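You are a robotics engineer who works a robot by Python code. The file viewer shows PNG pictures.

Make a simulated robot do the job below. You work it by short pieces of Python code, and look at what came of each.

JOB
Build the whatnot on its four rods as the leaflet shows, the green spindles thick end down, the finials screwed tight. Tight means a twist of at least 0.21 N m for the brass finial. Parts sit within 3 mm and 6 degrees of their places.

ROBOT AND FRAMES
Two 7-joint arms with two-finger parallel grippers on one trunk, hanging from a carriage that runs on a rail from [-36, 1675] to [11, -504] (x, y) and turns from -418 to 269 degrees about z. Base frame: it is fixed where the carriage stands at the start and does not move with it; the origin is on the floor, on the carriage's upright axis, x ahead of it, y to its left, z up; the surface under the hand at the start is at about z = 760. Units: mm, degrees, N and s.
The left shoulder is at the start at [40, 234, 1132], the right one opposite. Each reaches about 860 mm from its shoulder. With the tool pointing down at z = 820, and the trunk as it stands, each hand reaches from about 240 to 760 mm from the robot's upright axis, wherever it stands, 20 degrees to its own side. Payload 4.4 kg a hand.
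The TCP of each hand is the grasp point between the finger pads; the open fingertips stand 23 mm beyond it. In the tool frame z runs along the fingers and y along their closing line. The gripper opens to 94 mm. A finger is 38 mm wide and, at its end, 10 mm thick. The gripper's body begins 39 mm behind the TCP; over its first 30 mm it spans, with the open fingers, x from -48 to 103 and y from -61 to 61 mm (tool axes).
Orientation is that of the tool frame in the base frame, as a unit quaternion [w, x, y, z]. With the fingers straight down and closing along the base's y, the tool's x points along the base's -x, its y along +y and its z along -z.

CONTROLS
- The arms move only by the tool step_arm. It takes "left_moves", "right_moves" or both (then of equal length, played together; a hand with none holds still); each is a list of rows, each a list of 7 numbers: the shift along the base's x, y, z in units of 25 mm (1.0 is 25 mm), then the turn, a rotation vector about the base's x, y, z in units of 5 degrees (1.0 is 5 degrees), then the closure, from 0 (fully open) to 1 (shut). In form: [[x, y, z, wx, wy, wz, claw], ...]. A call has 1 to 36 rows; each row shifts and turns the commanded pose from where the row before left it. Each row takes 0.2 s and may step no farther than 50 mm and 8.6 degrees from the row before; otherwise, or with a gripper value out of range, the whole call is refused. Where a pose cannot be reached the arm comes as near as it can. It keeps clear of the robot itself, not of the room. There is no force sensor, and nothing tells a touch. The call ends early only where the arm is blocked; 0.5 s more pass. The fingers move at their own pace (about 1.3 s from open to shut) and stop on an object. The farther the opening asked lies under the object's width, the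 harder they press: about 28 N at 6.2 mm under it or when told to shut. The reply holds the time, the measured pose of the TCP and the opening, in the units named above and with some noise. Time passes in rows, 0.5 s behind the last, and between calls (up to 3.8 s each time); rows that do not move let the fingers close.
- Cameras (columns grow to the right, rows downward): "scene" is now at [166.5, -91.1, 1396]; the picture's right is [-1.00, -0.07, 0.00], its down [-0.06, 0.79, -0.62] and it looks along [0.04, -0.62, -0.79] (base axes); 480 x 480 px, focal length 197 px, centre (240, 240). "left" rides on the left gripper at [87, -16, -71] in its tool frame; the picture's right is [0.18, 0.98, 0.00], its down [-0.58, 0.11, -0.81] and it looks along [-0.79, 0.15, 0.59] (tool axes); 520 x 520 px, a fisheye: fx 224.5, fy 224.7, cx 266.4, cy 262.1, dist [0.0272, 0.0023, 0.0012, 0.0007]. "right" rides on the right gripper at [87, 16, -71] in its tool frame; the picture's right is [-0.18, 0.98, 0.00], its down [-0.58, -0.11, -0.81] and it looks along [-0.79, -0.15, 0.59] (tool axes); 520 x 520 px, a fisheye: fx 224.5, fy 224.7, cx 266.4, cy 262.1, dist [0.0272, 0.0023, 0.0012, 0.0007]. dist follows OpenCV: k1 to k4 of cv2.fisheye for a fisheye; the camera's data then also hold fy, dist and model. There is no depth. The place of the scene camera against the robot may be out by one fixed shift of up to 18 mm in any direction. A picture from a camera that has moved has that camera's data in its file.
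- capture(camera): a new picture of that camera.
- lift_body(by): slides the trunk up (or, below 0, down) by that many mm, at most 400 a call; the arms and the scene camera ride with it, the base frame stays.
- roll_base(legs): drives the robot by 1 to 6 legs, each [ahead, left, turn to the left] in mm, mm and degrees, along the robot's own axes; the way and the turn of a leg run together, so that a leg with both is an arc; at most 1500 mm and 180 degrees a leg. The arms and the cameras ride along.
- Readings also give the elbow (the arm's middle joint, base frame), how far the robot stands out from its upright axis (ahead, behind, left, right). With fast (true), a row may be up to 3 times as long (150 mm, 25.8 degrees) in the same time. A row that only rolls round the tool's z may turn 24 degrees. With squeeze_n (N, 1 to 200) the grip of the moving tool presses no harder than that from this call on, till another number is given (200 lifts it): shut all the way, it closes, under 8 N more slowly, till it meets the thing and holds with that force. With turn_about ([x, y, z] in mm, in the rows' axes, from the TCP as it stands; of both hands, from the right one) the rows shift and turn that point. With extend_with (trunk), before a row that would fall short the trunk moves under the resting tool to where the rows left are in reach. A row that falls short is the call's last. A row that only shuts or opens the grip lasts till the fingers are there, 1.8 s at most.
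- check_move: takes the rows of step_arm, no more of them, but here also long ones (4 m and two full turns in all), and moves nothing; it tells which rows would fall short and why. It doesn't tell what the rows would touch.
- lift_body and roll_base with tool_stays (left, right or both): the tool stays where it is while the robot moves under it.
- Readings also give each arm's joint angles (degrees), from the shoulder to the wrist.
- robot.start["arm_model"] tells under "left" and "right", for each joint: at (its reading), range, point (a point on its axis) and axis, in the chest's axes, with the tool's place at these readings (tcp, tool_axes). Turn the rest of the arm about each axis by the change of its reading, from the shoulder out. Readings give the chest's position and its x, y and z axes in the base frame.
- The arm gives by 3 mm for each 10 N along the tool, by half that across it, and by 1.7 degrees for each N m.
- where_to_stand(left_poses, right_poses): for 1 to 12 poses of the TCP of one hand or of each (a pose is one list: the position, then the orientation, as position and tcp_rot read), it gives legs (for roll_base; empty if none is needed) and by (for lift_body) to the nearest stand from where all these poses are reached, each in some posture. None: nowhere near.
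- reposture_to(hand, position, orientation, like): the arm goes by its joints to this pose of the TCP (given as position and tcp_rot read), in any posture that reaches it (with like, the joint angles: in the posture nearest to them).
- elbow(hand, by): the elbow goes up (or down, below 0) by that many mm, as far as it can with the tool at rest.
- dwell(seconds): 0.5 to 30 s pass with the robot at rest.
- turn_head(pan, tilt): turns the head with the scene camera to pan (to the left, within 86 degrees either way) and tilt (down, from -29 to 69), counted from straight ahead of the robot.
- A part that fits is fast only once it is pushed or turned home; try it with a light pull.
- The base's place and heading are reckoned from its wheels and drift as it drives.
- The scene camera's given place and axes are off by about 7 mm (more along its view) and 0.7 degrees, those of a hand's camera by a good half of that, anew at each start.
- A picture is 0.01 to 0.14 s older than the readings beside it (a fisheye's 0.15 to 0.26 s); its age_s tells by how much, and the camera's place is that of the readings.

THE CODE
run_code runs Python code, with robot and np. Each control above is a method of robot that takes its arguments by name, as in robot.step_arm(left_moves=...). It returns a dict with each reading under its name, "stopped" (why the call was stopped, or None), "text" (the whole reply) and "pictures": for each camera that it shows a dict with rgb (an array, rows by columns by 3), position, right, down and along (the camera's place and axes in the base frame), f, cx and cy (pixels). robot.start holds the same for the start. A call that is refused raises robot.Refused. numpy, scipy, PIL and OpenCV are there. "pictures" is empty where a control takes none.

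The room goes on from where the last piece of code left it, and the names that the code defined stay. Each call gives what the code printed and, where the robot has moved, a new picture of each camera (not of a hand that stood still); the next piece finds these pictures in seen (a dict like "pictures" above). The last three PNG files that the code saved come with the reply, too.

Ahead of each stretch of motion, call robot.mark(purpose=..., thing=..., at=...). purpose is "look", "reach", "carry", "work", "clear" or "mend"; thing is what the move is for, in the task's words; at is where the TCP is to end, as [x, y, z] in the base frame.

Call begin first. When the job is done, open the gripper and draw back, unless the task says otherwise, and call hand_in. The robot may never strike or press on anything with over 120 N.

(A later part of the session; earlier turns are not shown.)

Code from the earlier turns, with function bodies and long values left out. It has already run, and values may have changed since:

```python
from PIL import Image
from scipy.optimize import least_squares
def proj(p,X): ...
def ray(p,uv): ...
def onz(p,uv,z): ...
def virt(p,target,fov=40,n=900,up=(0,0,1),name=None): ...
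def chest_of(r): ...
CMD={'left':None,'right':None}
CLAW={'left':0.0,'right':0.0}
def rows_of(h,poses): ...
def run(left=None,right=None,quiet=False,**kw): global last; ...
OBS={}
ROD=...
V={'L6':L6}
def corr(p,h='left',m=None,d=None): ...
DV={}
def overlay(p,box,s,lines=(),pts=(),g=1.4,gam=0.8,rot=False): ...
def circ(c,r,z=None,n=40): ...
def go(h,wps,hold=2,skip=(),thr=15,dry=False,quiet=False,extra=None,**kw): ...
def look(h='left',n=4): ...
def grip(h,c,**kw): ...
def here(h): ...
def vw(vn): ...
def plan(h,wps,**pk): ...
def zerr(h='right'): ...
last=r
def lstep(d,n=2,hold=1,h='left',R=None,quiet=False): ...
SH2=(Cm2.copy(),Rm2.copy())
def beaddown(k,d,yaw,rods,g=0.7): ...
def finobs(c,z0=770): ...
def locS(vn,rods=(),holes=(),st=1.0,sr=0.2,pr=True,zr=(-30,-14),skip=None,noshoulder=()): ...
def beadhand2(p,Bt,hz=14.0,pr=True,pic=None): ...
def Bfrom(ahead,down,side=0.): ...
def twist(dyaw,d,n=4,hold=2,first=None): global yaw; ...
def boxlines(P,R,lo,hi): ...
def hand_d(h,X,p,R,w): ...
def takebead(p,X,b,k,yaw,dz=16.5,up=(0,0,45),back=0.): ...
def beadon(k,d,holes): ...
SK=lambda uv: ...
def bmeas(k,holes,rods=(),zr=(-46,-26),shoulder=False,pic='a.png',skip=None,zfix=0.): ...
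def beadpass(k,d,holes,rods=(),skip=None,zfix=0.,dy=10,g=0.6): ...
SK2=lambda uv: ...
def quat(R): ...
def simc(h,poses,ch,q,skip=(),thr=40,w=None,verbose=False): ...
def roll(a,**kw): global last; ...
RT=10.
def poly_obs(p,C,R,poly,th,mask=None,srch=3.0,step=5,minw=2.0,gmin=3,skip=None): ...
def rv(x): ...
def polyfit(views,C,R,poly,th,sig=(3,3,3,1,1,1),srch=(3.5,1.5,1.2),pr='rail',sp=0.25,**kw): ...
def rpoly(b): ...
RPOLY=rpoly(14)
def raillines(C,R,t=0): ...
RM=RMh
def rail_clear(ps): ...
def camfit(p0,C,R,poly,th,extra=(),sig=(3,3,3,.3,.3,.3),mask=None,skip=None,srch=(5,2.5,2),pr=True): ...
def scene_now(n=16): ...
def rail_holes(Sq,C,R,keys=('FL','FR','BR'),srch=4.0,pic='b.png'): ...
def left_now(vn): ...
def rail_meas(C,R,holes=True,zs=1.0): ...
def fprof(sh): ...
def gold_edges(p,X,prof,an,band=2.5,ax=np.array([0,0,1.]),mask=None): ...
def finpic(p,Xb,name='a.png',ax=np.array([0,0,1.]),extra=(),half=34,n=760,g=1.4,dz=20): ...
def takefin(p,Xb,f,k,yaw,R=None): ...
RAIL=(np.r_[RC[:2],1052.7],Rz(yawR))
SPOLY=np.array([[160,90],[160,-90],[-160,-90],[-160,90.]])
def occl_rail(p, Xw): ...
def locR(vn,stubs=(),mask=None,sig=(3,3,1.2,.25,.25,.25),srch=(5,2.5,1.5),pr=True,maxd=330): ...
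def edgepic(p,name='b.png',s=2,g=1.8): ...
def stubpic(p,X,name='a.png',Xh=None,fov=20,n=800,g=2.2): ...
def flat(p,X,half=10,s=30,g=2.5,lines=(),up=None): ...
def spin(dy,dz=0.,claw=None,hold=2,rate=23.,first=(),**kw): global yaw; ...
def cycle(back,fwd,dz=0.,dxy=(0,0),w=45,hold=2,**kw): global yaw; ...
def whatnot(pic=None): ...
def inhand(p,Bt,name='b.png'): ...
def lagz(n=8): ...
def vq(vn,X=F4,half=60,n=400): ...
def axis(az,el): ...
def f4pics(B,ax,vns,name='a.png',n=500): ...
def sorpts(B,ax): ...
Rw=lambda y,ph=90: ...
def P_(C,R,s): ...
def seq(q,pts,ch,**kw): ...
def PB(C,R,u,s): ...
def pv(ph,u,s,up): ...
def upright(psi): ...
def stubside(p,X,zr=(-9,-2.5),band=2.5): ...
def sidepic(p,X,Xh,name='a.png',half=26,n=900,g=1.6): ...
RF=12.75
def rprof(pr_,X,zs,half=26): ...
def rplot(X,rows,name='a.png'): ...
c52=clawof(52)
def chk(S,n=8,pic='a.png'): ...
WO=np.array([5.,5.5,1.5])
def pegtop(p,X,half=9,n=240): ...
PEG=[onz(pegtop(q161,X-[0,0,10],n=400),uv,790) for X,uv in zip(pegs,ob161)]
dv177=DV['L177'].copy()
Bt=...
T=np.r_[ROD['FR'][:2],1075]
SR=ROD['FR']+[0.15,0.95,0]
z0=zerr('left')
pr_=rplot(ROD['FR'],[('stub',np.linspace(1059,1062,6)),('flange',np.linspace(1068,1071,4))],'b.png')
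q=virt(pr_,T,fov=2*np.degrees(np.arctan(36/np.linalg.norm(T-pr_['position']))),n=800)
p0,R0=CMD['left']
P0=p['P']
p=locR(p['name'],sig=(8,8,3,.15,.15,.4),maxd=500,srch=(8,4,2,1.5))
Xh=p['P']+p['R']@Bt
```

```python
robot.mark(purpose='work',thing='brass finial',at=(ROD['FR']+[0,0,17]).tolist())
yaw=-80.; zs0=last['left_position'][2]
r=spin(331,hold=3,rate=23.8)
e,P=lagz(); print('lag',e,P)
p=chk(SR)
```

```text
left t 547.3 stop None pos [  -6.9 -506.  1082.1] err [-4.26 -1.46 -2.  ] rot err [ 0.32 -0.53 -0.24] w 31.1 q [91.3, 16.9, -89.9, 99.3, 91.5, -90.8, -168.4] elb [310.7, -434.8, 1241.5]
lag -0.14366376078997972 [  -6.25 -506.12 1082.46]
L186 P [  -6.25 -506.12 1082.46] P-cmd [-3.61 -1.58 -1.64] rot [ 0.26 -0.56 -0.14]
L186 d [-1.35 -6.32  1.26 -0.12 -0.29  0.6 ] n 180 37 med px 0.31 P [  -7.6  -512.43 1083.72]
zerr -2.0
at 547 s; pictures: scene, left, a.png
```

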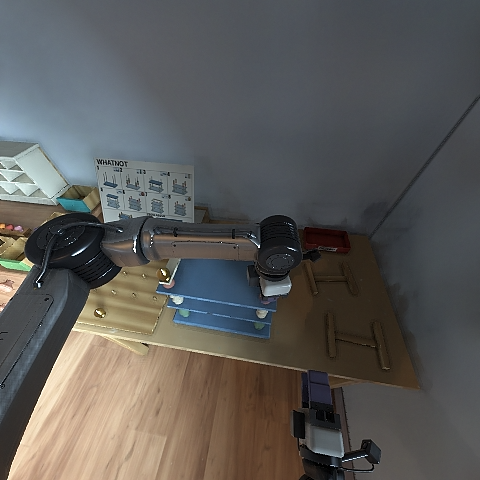

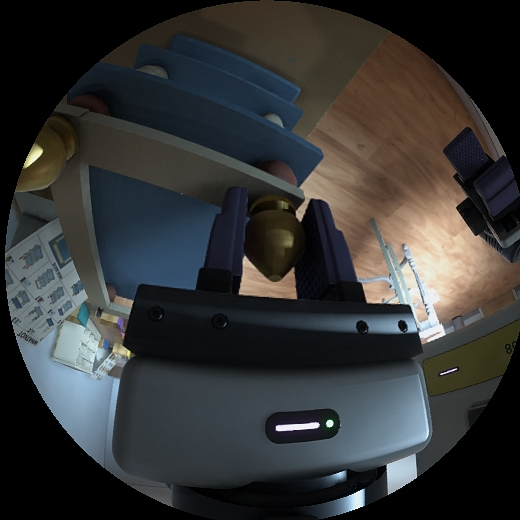

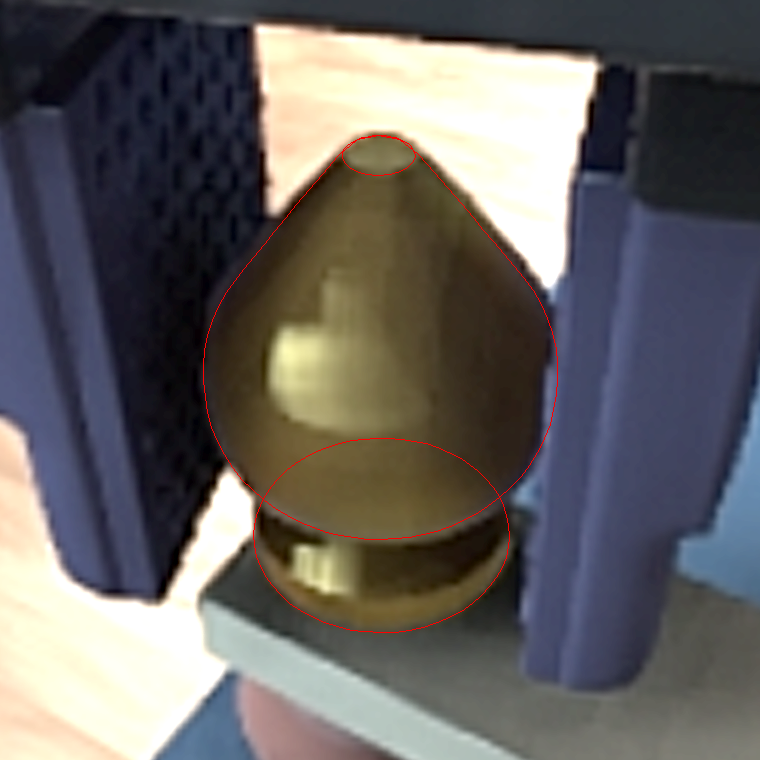

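```python
for i,dz in enumerate([3.8,-0.6,-0.8]):
    r=cycle(330,330,dz=dz,hold=3)
    e,P=lagz(); print('lag',e,P)
    if r['stopped'] or e>0.3: break
p=chk(SR)
```

```text
left t 555.7 stop None pos [  -6.8 -506.  1082. ] err [-4.16 -1.46 -5.9 ] rot err [ 0.53 -0.38 -0.7 ] w 31.1 q [90.6, 17.0, -89.7, 99.3, 91.0, -90.7, -169.0] elb [312.3, -435.7, 1242.3]
lag -0.5810579674232452 [  -6.28 -505.02 1082.35]
left t 564.1 stop None pos [  -6.7 -505.4 1080.8] err [-4.06 -0.86 -6.5 ] rot err [ 0.41 -0.4  -0.58] w 31.1 q [89.7, 17.0, -88.9, 99.3, 90.2, -91.4, -168.8] elb [313.6, -438.1, 1236.1]
lag -0.537468011043707 [  -5.66 -505.69 1082.33]
left t 572.5 stop None pos [  -5.3 -504.9 1080.4] err [-2.66 -0.36 -6.1 ] rot err [ 0.3  -0.41 -0.47] w 31.1 q [90.1, 16.9, -89.3, 99.2, 90.4, -91.1, -168.7] elb [310.7, -433.7, 1236.9]
lag -0.35912294660243627 [  -5.76 -506.22 1080.14]
L187 P [  -5.76 -506.22 1080.14] P-cmd [-3.12 -1.67 -6.36] rot [ 0.34 -0.5  -0.36]
L187 d [-1.82 -5.85  1.46 -0.31 -0.22  0.46] n 177 35 med px 0.36 P [  -7.57 -512.07 1081.6 ]
zerr -6.1
at 573 s; pictures: scene, a.png
```

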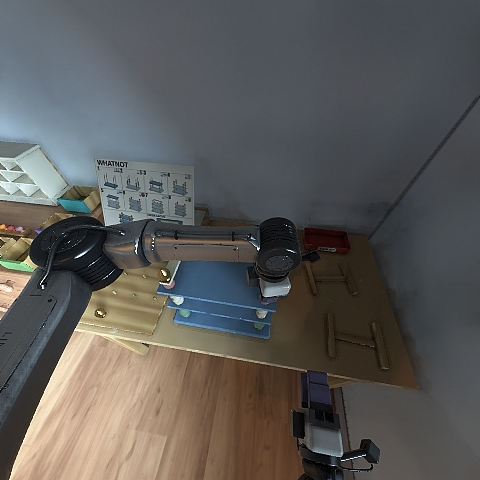

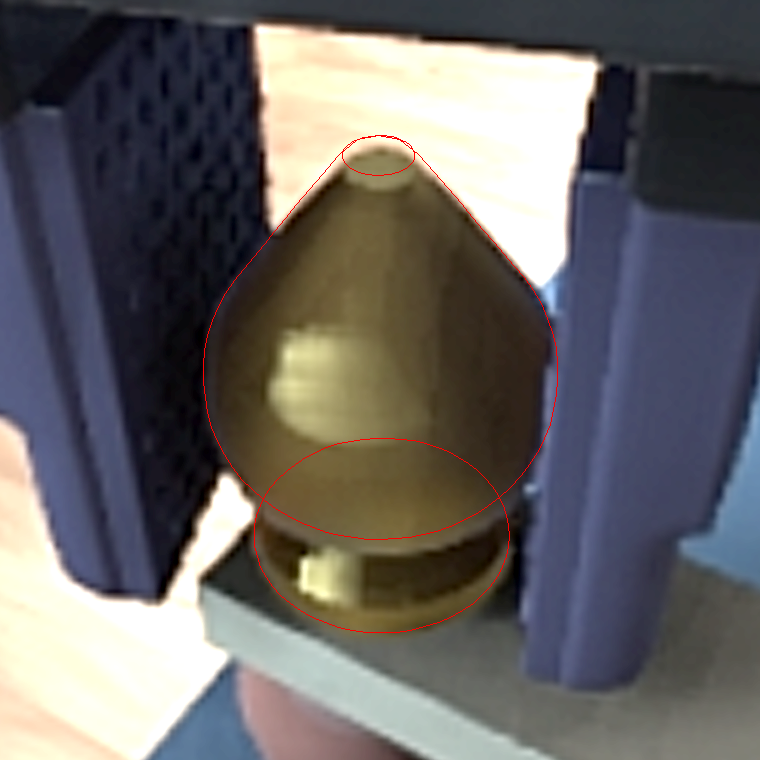

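```python
r=cycle(330,110,dz=-0.8,hold=2)
e,P=lagz(); print('lag',e,P)
for i in range(2):
    if e>0.1: break
    r=spin(110,rate=23.8,hold=2); e,P=lagz(); print('lag',e,P)
p=chk(SR)
```

```text
left t 579.3 stop None pos [  -8.  -505.8 1079.6] err [-5.36 -1.26 -6.1 ] rot err [-0.36 -0.07 -0.59] w 31.1 q [91.7, 17.0, -91.3, 99.6, 91.1, -88.8, 51.4] elb [313.8, -432.8, 1247.3]
lag -0.4664692691302489 [  -7.62 -507.22 1081.33]
left t 580.8 stop None pos [  -6.1 -505.8 1080.6] err [-3.46 -1.26 -5.1 ] rot err [ 0.35  0.21 -0.18] w 31.2 q [90.2, 17.2, -89.6, 99.3, 90.7, -90.3, -58.6] elb [310.5, -433.8, 1239.9]
lag -0.01845276246332105 [  -7.31 -506.8  1081.06]
left t 582.3 stop None pos [  -8.9 -504.3 1081. ] err [-6.26  0.24 -4.7 ] rot err [ 0.15 -0.21  0.11] w 31.3 q [90.1, 16.9, -89.3, 99.6, 90.3, -90.8, -167.8] elb [311.4, -435.0, 1237.9]
lag 0.2014159328371508 [  -7.79 -504.36 1082.07]
L188 P [  -7.79 -504.36 1082.07] P-cmd [-5.15  0.18 -3.63] rot [ 0.17 -0.17  0.2 ]
L188 d [-3.25 -9.56  0.14 -0.15 -0.29  2.9 ] n 184 37 med px 0.31 P [ -11.04 -513.93 1082.21]
zerr -4.7
at 582 s; pictures: scene, a.png
```

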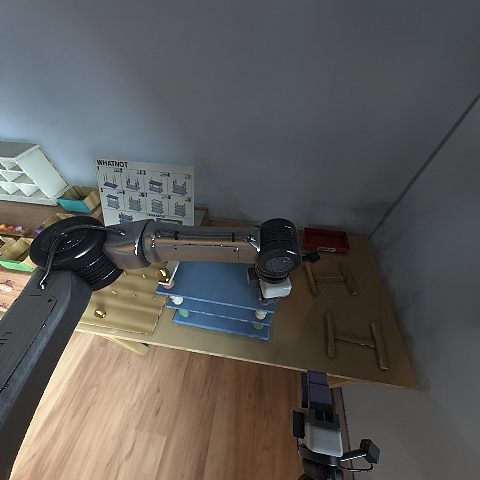

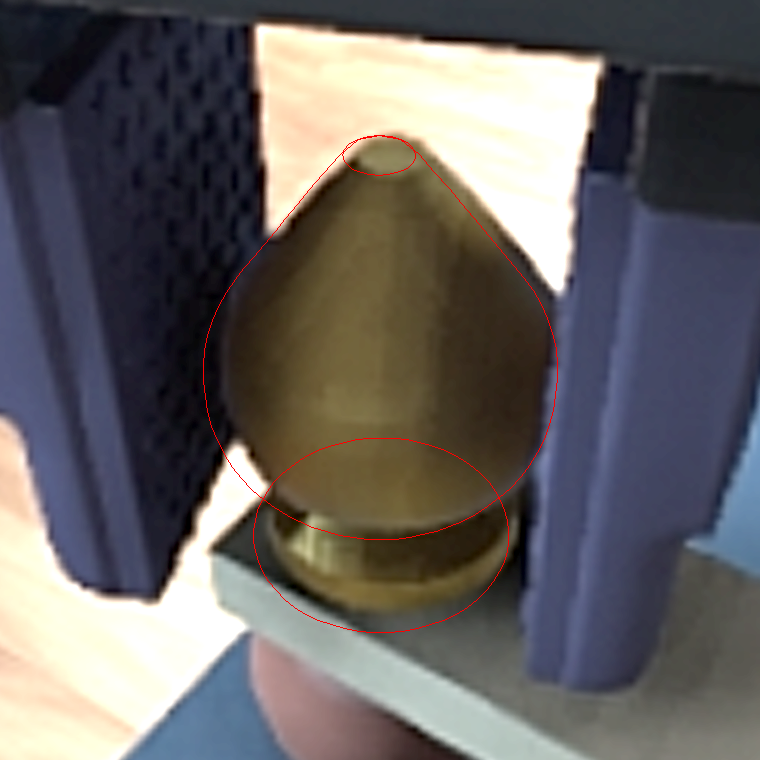

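```python
OBS['finFR']=sorpts(np.r_[ROD['FR'][:2],1052.7],np.array([0,0,1.]))
h0=here('left'); yaw0=yaw; G3=np.array([566.5,-454.5,798.5]); W2=np.array([2.4,3.3,2.5])
wE=[(h0+[0,0,48],Rw(yaw0-15),c52,25),(np.array([110,-465,1140]),Rw(yaw0-60),None),(np.array([330,-447,1135]),Rw(yaw0-140),None),(np.array([490,-450,1020]),Rw(40),None),(G3+W2+[-12,0,115],Rw(3),None),(G3+W2+[0,0,45],Rw(0),None,28)]
ps=plan('left',wE,step=45,rstep=18); ps+=[ps[-1]]*2; ch=chest_of(last)
q=simc('left',[(a-[4,4,1],b,c) for a,b,c in ps],ch,np.array(last['left_joint angles']),skip=('table',),w=52)
HBL=ROD['BL']+[0,0,48]
q2=seq(q,[(G3,Rw(0)),(G3+[0,0,55],Rw(0)),(np.array([490,-520,1020]),Rw(-35)),(np.array([370,-600,1125]),Rw(-75)),(HBL+[35,-3,8],Rw(-100)),(HBL,Rw(-102))],ch,skip=('table','f3','tray'),w=31)
simc('left',[(HBL-[0,0,30],Rw(-102+a),1.) for a in np.arange(0,331,22)],ch,q2,w=45,thr=30,skip=('rodBL','railT','bBL'))
print(len(ps),robot.check_move(left_moves=rows_of('left',ps))['text'])
```

```text
rows 23 ik err 0.0 q end [  71.   75. -105.   85.   88.  -56.   12.] min [  71.   17. -105.   85.   86.  -95. -165.] max [ 98.  82. -86. 122.  98. -56.  12.] elbow [ 587. -184. 1189.] close: [((7.0, 0), ('finger', 'finFR')), ((18.0, 8), ('finger', 'finFL')), ((20.6, 0), ('finger', 'railT')), ((20.7, 0), ('finger', 'rodFR')), ((22.0, 20), ('finger', 'f3')), ((31.4, 0), ('finger', 'bFR')), ((39.4, 0), ('body', 'finFR'))]
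rows 24 ik err 0.0 q end [ 96.  40. -94.  81.  94. -91. 144.] min [  68.   40. -107.   80.   87.  -93.   10.] max [ 97.  76. -93.  94.  95. -52. 144.] elbow [ 447. -374. 1267.] close: [((27.0, 23), ('finger', 'rodBL')), ((36.6, 23), ('finger', 'railT'))]
rows 16 ik err 60.2 q end [  90.   42.  -88.   92.   83.  -91. -164.] min [  90.   40.  -94.   82.   83.  -91. -164.] max [ 93.  42. -88.  92.  93. -88. 144.] elbow [ 459. -367. 1235.] close: []
23 every row is in reach
at 582 s; pictures: scene
```

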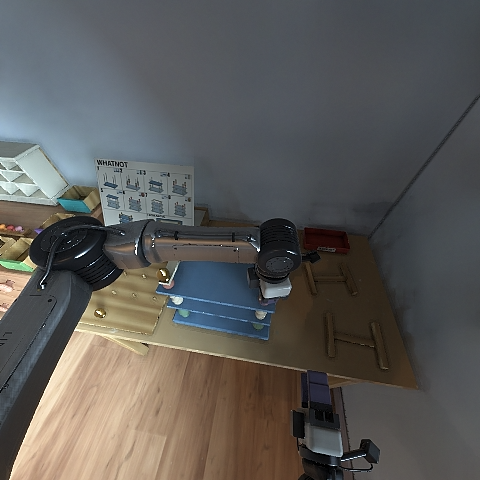

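```python
wE[1]=(np.array([110,-452,1145]),Rw(yaw0-60),None); wE[2]=(np.array([330,-432,1142]),Rw(yaw0-140),None)
robot.mark(purpose='clear',thing='brass finial',at=(h0+[0,0,48]).tolist())
grip('left',c52,quiet=True)
ps=plan('left',wE,step=45,rstep=18); ps+=[ps[-1]]*2
robot.mark(purpose='reach',thing='brass finial',at=G3.tolist())
r=run(left=ps,fast=True)
p=look(n=8)
Xb=np.r_[G3[:2],770.]
PEG2=[PEG[1],PEG[2],PEG[2]+(PEG[2]-PEG[1]),PEG[2]+(PEG[3]-PEG[0]),PEG[1]+(PEG[3]-PEG[0]),PEG[2]+(PEG[2]-PEG[1])+(PEG[3]-PEG[0])]
DV[p['name']]=dv177.copy(); p=vw(p['name'])
ims=[];QQ=[]
for X in PEG2:
    q=pegtop(p,X-[0,0,10],n=400); QQ.append(q); ims.append(overlay(q,(0,0,400,400),1,[circ(X,3.5),circ(X,3.5,770)],g=1.1))
W=Image.new('RGB',(1200,800)); [W.paste(im,(400*(i%3),400*(i//3))) for i,im in enumerate(ims)]; W.save('b.png')
finpic(p,Xb,'a.png',g=1.1)
```

```text
left t 588.1 stop None pos [ 563.8 -453.1  841.2] err [-4.  -1.6 -5.4] rot err [-0.32 -0.   -0.65] w 52.2 q [72.4, 75.4, -107.1, 85.4, 87.9, -55.3, 11.1] elb [590.2, -186.2, 1187.0]
L189 P [ 564.15 -454.35  842.35] P-cmd [-3.65 -2.85 -4.25] rot [-0.32  0.14 -0.58]
at 588 s; pictures: scene, left, b.png, a.png
```

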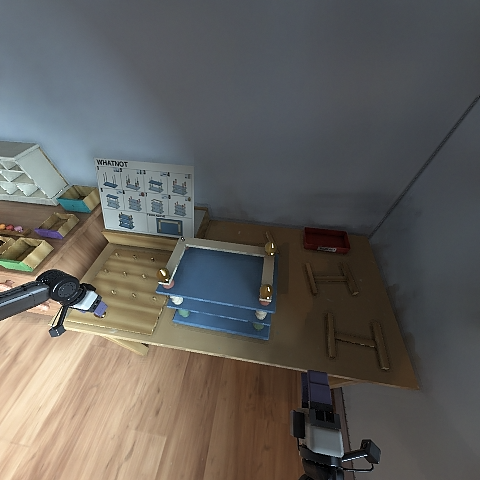

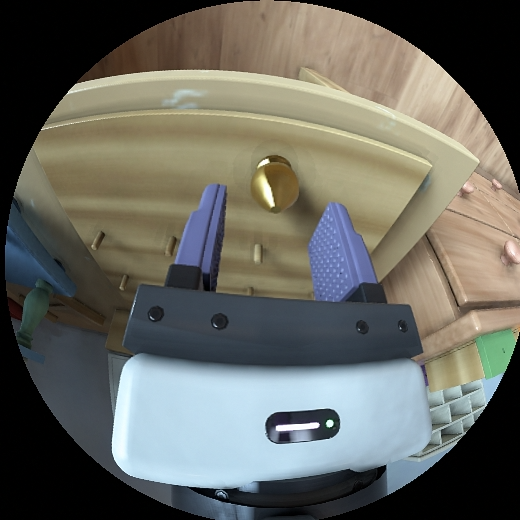

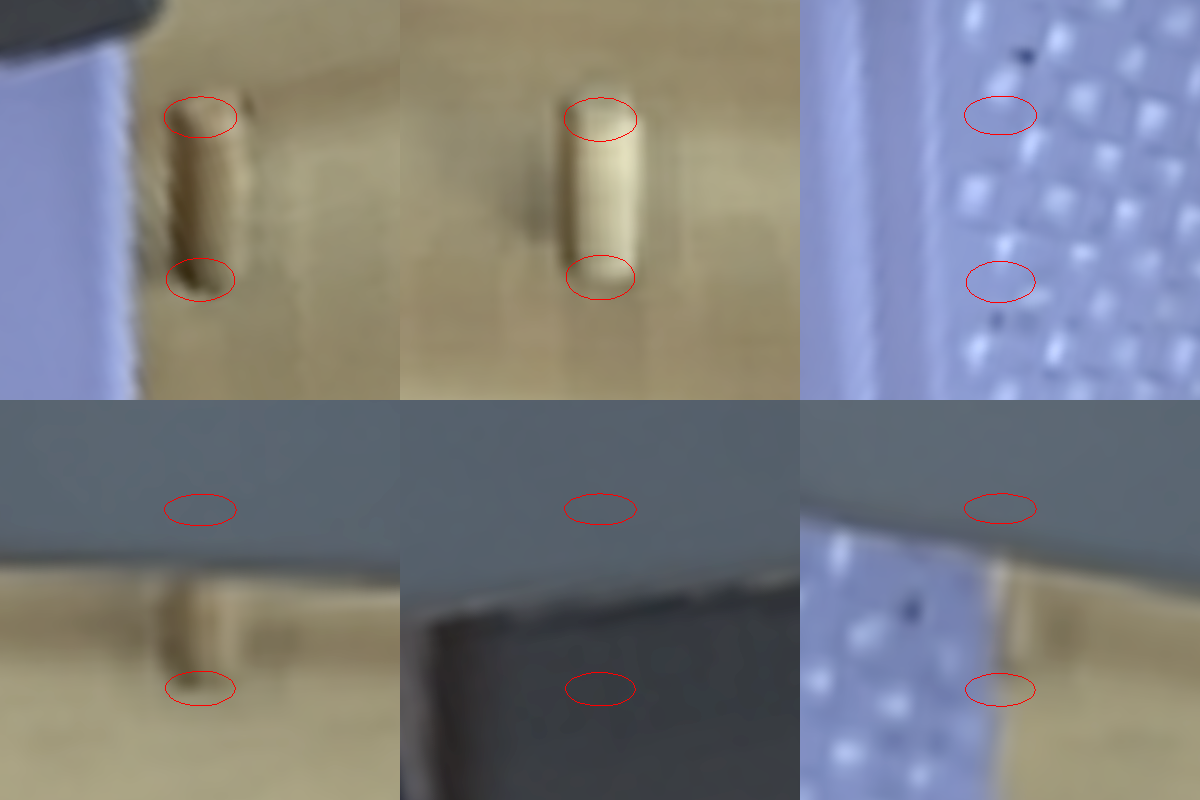

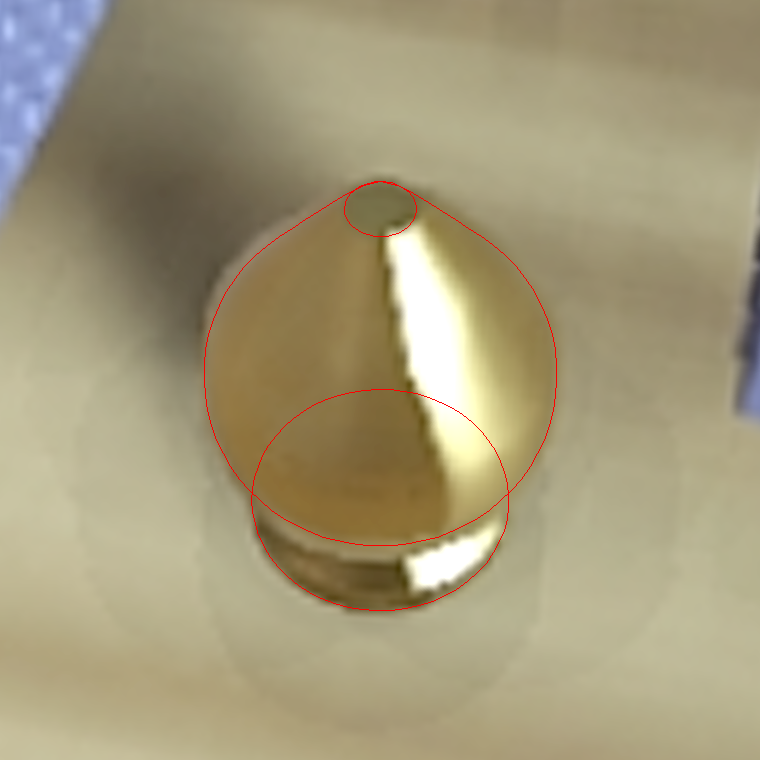

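```python
p1=takefin(p,Xb+[0,0.4,0.7],None,None,0)
p1=corr(V[p1['name']],'left',None,dv177)
finpic(p1,p1['P']+p1['R']@np.array([0.25,0.3,28.4]),'a.png',g=1.1); print(p1['R'].T@(Xb+[0,0.4,0.7]-p1['P']))
```

```text
left t 589.5 stop None pos [ 566.6 -451.8  795.4] err [-3.47 -0.3  -5.25] rot err [-0.32 -0.   -0.65] w 52.2 q [66.8, 71.5, -107.5, 79.6, 89.4, -49.5, 9.3] elb [580.8, -201.1, 1165.2]
L190 P [ 567.03 -452.75  796.37] P-cmd [-3.04 -1.25 -4.28] rot [-0.33  0.11 -0.54]
[-1.46 -0.59 28.48]
at 589 s; pictures: scene, left, a.png
```

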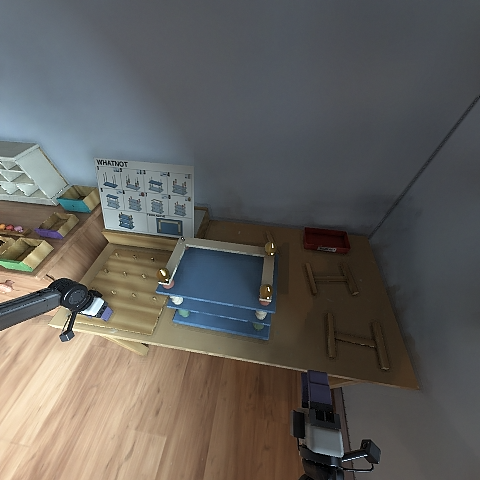

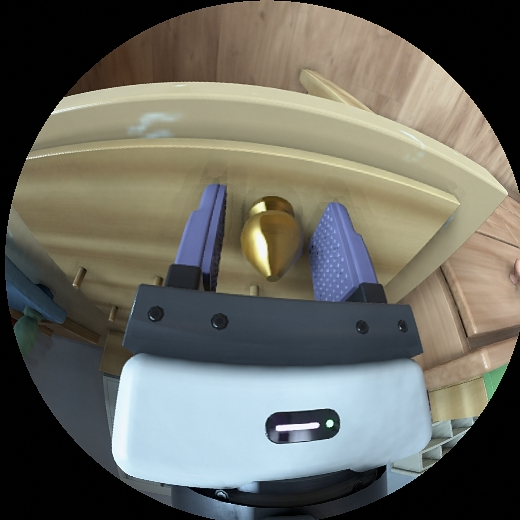

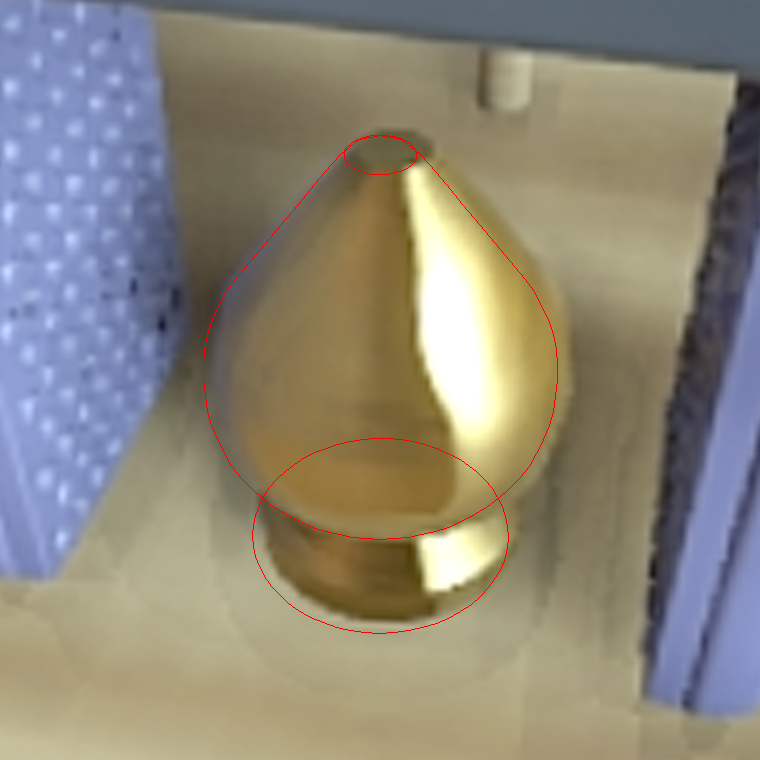

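```python
p0,R0=CMD['left']; p0=p0+[-1.1,-1.3,0]
r=run(left=[(p0,R0,CLAW['left'])]+[(p0,R0,1.0)]*3)
OBS.pop('f3',None)
if r['left_gripper_width']>25:
    robot.mark(purpose='carry',thing='brass finial',at=(ROD['BL']+[0,0,21]).tolist())
    h=here('left'); r=go('left',[(h+[-2,-2,50],None,None,17)],hold=0,ease=False)
    if r['left_gripper_width']>25:
        HBL=ROD['BL']+[0,0,48]+WO
        wF=[(np.array([495,-520,1020]),Rw(-45),None),(np.array([385,-600,1128]),Rw(-88),None),(HBL+[38,-3,9],Rw(-117),None),(HBL,Rw(-120),None,20)]
        r=go('left',wF,step=45,rstep=8,hold=3)
        p=look(n=10); p=locR(p['name'],sig=(8,8,3,.12,.12,.4),maxd=500,srch=(8,4,2,1.5)); edgepic(p)
        Bt=np.array([0.0,0.3,28.4]); Xh=p['P']+p['R']@Bt; print(Xh-ROD['BL'])
        stubpic(p,ROD['BL'],Xh=Xh,fov=26)
```

```text
left t 590.7 stop None pos [ 565.3 -453.4  795.8] err [-3.67 -0.6  -4.85] rot err [-0.24  0.08 -0.24] w 31.2 q [66.7, 71.2, -107.3, 79.4, 89.4, -49.7, 9.7] elb [580.0, -202.3, 1163.6]
left t 591.9 stop None pos [ 563.3 -456.   845. ] err [-3.67 -1.2  -5.65] rot err [-0.24  0.24 -0.24] w 31.2 q [71.1, 75.4, -104.7, 85.4, 87.5, -56.4, 11.4] elb [588.6, -184.9, 1188.7]
left t 596.1 stop None pos [ 255.1 -633.5 1108.7] err [-3.02 -1.35 -6.  ] rot err [ 0.31 -0.27 -0.45] w 31.2 q [96.6, 40.2, -94.9, 82.4, 95.0, -90.4, 161.7] elb [448.8, -374.5, 1267.6]
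L191 P [ 255.61 -634.29 1109.51] P-cmd [-2.51 -2.13 -5.18] rot [ 0.37 -0.29 -0.51]
L191 d [-2.   -5.68  7.13 -0.82 -0.15  1.27] n 86 64 med px 0.34 P [ 253.61 -639.97 1116.64]
[-0.55 -2.58 23.64]
at 596 s; pictures: scene, left, b.png, a.png
```

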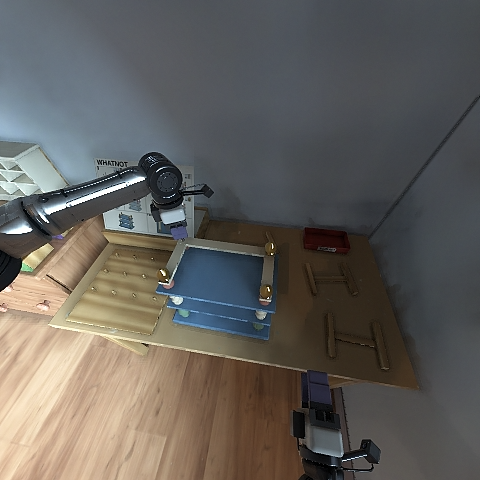

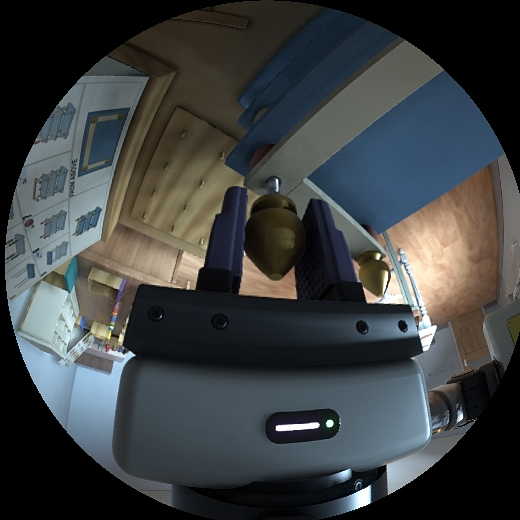

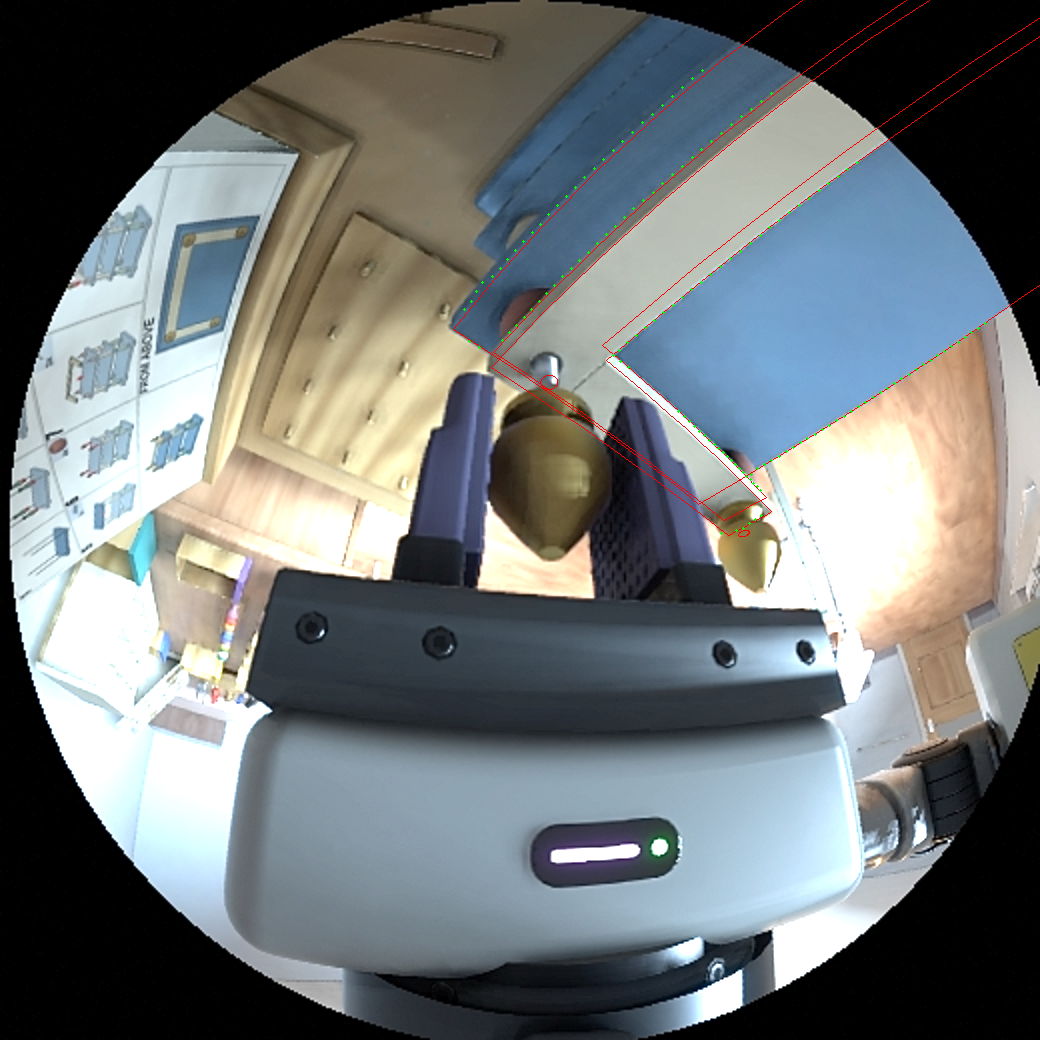

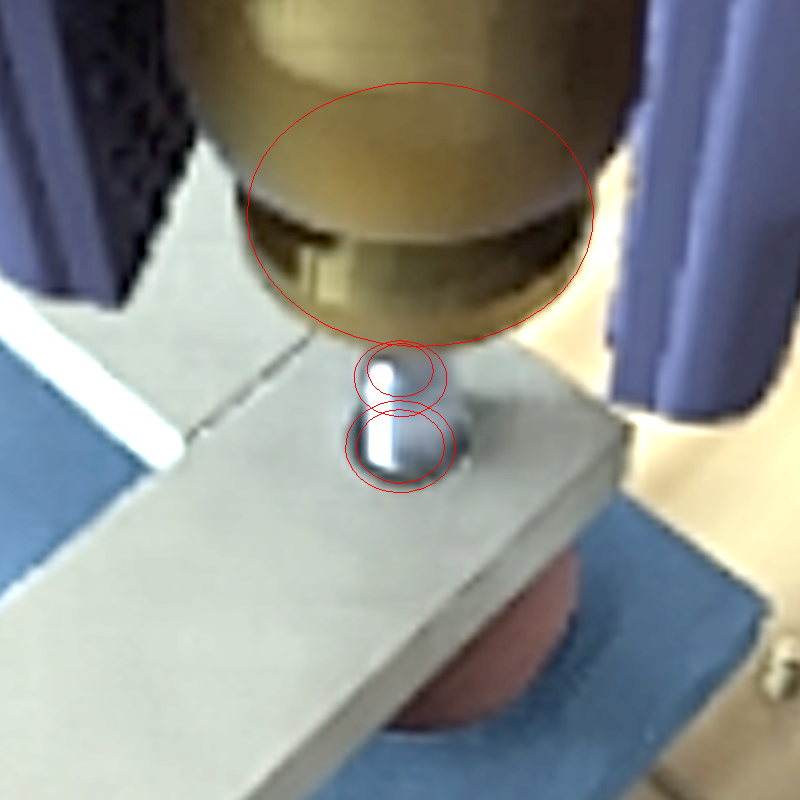

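```python
def locR2(vn,mean,sig,srch=(6,3,1.5),shelf=True):
    d=np.array(mean,float); DV[vn]=d; p=vw(vn)
    for sr in srch:
        A,B,N=poly_obs(p,RAIL[0],RAIL[1],RPOLY,RT,mask=RM,srch=sr,minw=1.5,step=4,gmin=2); X=RAIL[0]+A@RAIL[1].T
        if shelf:
            A2,B2,N2=poly_obs(p,SH2[0],SH2[1],SPOLY,10.,mask=RM,srch=sr,minw=1.5,step=5,gmin=2,skip=lambda uv,X:X[2]<0 or occl_rail(p,SH2[0]+SH2[1]@X))
            if len(A2): X=np.vstack([X,SH2[0]+A2@SH2[1].T]); B=np.vstack([B,B2]); N=np.vstack([N,N2])
        f=lambda d:np.r_[((proj(corr(V[vn],'left',None,d),X)-B)*N).sum(1)/0.25/4,(d-mean)/np.array(sig)]
        s=least_squares(f,d); d=s.x; DV[vn]=d; p=vw(vn)
    print(vn,'d',d,len(X),'med px',np.median(np.abs(s.fun[:len(X)])).round(2),'P',p['P']); p['eA']=X; p['eB']=B; return p
p=locR2('L191',np.array([-1.5,-4.5,2.5,0,-0.2,0.3]),(3,3,0.8,.15,.15,.4))
Bt=np.array([0.0,0.7,28.4]); Xh=p['P']+p['R']@Bt; print(Xh-ROD['BL']); stubpic(p,ROD['BL'],name='c.png',Xh=Xh,fov=22)
pr_=rplot(ROD['BL'],[('stub',np.linspace(1059,1063,6)),('flange',np.linspace(1085,1088,4))],'b.png')
T=np.r_[ROD['BL'][:2],1075]; q=virt(pr_,T,fov=2*np.degrees(np.arctan(60/np.linalg.norm(T-pr_['position']))),n=720)
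overlay(q,(0,0,720,720),1,[circ(ROD['BL'],4),circ(Xh,RF)],g=1.3).save('a.png')
```

```text
L191 d [-2.56 -8.45  8.33 -0.49 -0.08  1.24] 123 med px 0.6 P [ 253.05 -642.74 1117.85]
[-1.35 -4.84 24.84]
R192 P [-128.38 -344.84  999.86] P-cmd [ 2.2  -6.02  0.46] rot [-0.51 -0.16  0.23]
at 596 s; pictures: c.png, b.png, a.png
```

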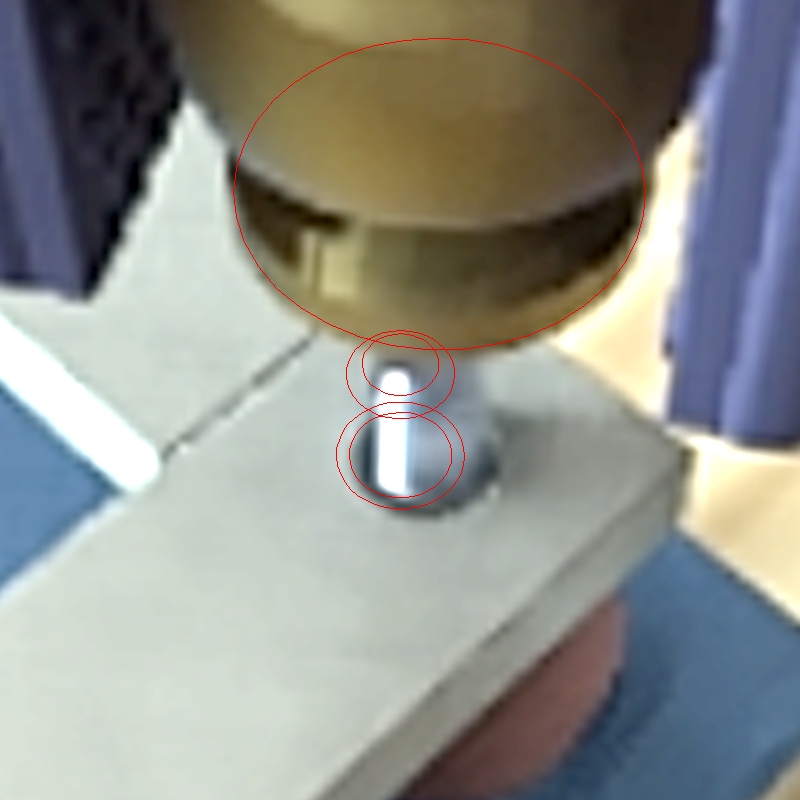

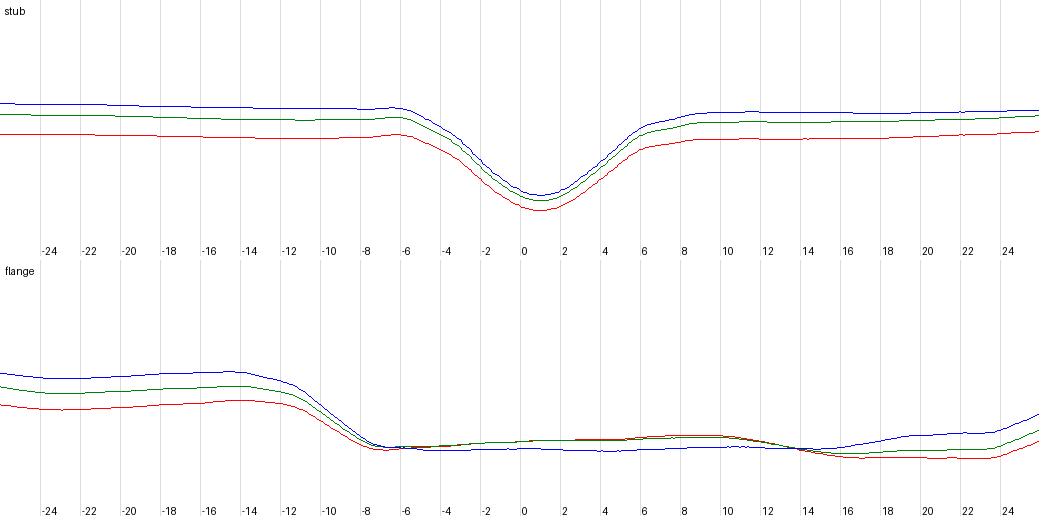

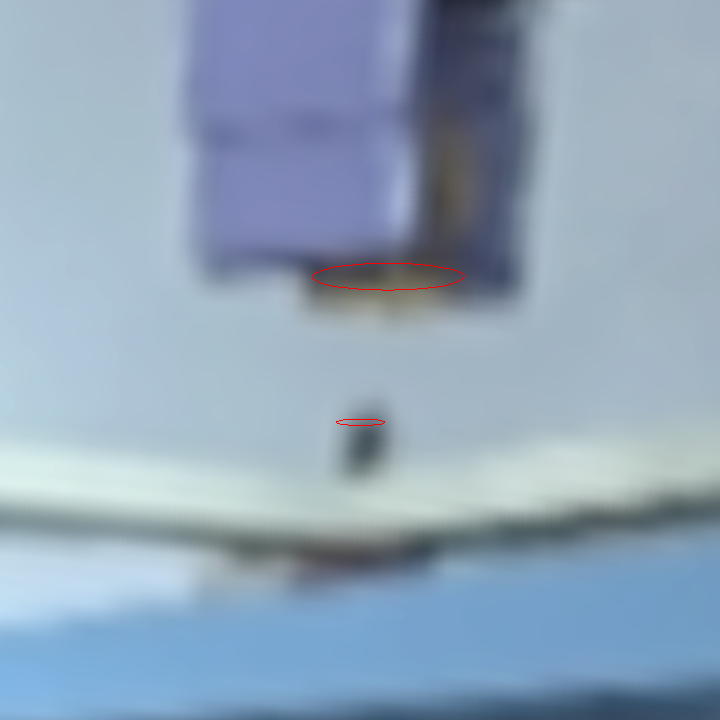

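```python
qv=virt(p,np.r_[ROD['BL'][:2],1060],fov=22,n=800)
uv=proj(p,qv['position']+150*ray(qv,(429,460)))     # centre of the stub's foot
uvf=proj(p,qv['position']+150*ray(qv,(438,354)))    # near rim of the flange
q0=corr(V['L191'],'left',None,np.array([0,0,2.6,0,0,0]))
Sf=onz(q0,uv,1052.7); aL=Sf-q0['position']; aL[2]=0; aL/=np.linalg.norm(aL); rL=np.cross(aL,[0,0,1])
Xf=onz(q0,uvf,q0['P'][2]-28.4)+aL*RF
print(Sf,Xf,'tool',q0['R'].T@(Xf-q0['P']),'offset depth',(Xf-Sf)@aL,'side',(Xf-Sf)@rL,aL)
t,I,rr_=rprof(pr_,ROD['BL'],[1060]); print(rr_,(Xf-Sf)@rr_)
```

```text
[ 255.23 -633.01 1052.7 ] [ 255.13 -633.76 1083.71] tool [ 0.38  0.61 28.4 ] offset depth -0.5914363943504295 side 0.47572206380640913 [0.72 0.69 0.  ]
[-0.61 -0.8   0.  ] 0.6593680536869574
at 596 s; pictures: none, as the robot has not moved
```

```python
d=np.array([0.45,1.05,-15.0]); h=here('left'); Pprev=q0['P']
go('left',[(h+[d[0],d[1],d[2]*0.5],None,None,8),(h+d,None,None,8)],hold=3,ease=False)
p=look(n=10); q1=corr(V[p['name']],'left',None,np.array([0,0,2.6,0,0,0]))
# the move as the picture shows it: track the rail between the two views
def track(vn0,q0,vn1,pts):
    q1=corr(V[vn1],'left',None,np.array([0,0,2.6,0,0,0])); return q1
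Xh=q1['P']+q1['R']@np.array([0.2,0.6,28.4]); print(Xh-Sf,q1['P']-Pprev)
stubpic(q1,np.r_[Sf[:2],1064.5],name='c.png',Xh=Xh,fov=22)
pr_=rplot(ROD['BL'],[('stub',np.linspace(1058,1061,6)),('flange',np.linspace(1070,1073,4))],'b.png')
q=virt(pr_,T,fov=2*np.degrees(np.arctan(60/np.linalg.norm(T-pr_['position']))),n=720)
overlay(q,(0,0,720,720),1,[],g=1.3).save('a.png')
```

```text
left t 597.2 stop None pos [ 255.1 -632.7 1094.7] err [-3.47 -1.6  -5.  ] rot err [ 0.31 -0.27 -0.45] w 31.2 q [95.3, 40.4, -95.1, 82.8, 94.2, -89.2, 162.0] elb [455.2, -375.1, 1262.0]
L193 P [ 255.92 -633.37 1095.55] P-cmd [-2.65 -2.27 -4.14] rot [ 0.28 -0.32 -0.48]
[ 0.38  0.2  17.05] [  0.31   0.92 -13.96]
R194 P [-128.38 -344.84  999.85] P-cmd [ 2.21 -6.02  0.45] rot [-0.51 -0.16  0.23]
at 597 s; pictures: scene, left, c.png, b.png, a.png
```

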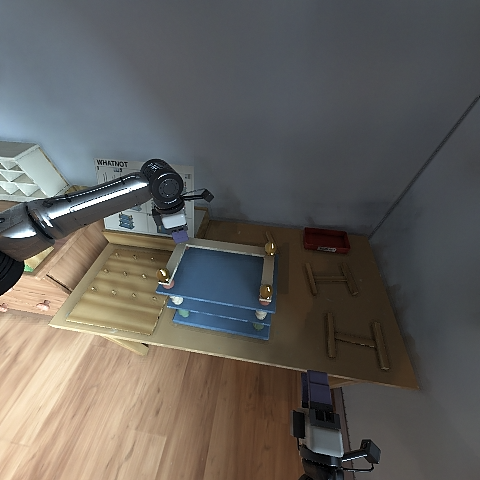

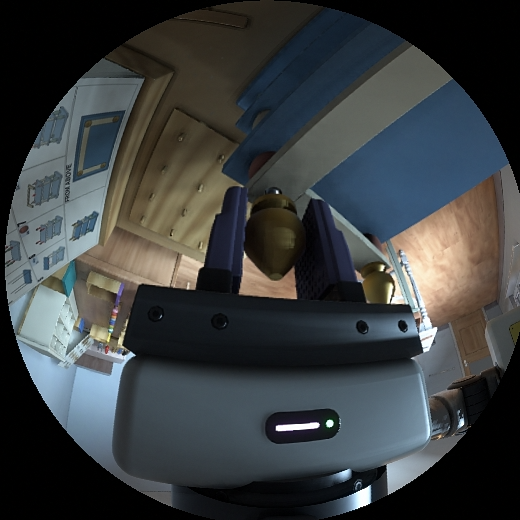

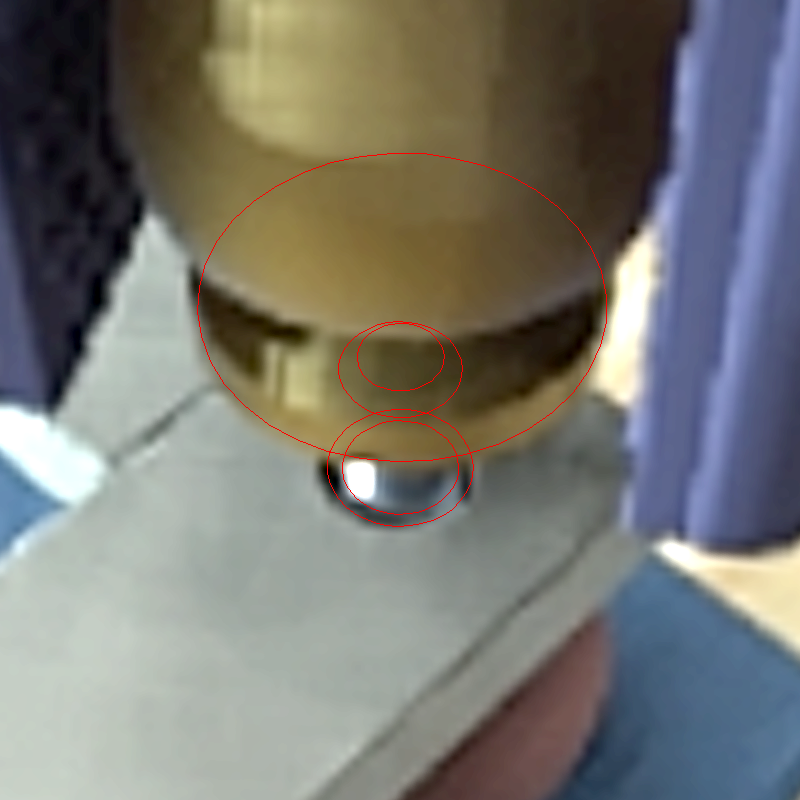

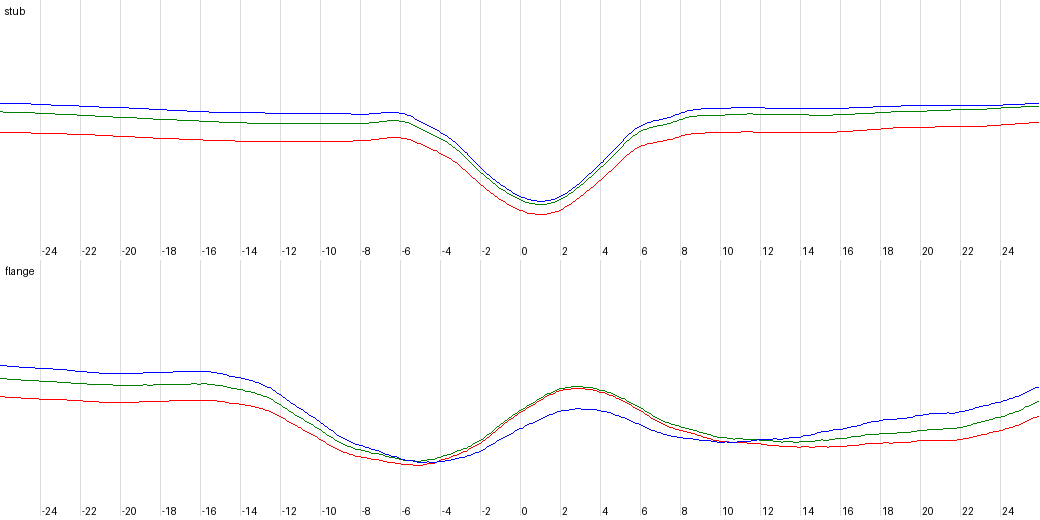

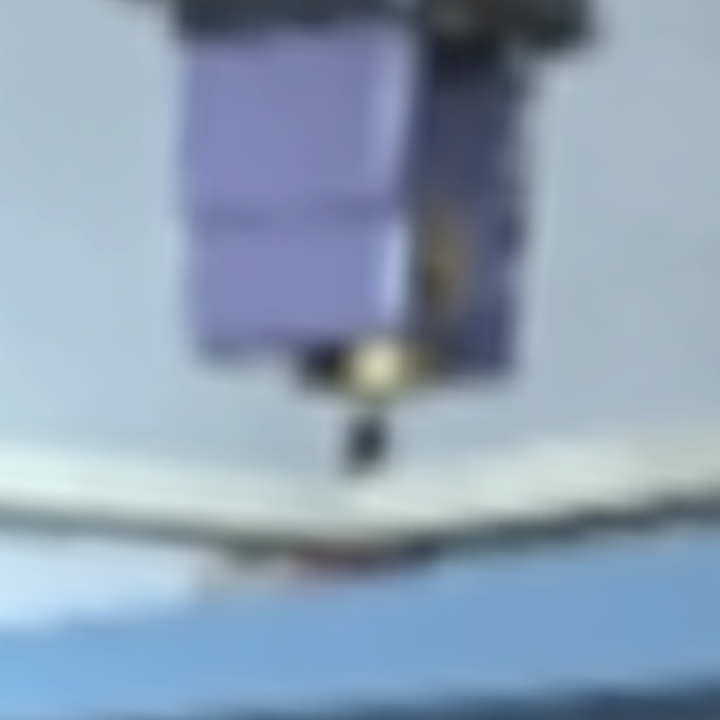

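```python
p0,R0=CMD['left']; z0=zerr('left'); P0=p['P']
r=run(left=[(p0+[0,0,-3],R0,1.),(p0+[0,0,-6],R0,1.)]+[(p0+[0,0,-9],R0,1.)]*2)
print(z0,zerr('left'))
if zerr('left')-z0<2.2:
    r=lstep([0,0,-7.5],n=3,hold=2); print(z0,zerr('left'))
p=look(n=10); print(p['P']-P0); Bt=np.array([0.2,0.5,28.4]); inhand(p,Bt,'a.png')
```

```text
left t 598.1 stop None pos [ 256.  -633.1 1088.9] err [-2.57 -2.   -1.8 ] rot err [ 0.42 -0.24 -0.71] w 31.2 q [94.7, 40.3, -95.0, 82.6, 94.0, -88.9, 161.8] elb [452.3, -376.4, 1259.5]
-4.998062109947796 -1.7980621099477503
L195 P [ 254.64 -633.29 1089.67] P-cmd [-3.93 -2.18 -1.03] rot [ 0.39 -0.23 -0.61]
[-1.27  0.08 -5.89]
at 598 s; pictures: scene, left, a.png
```

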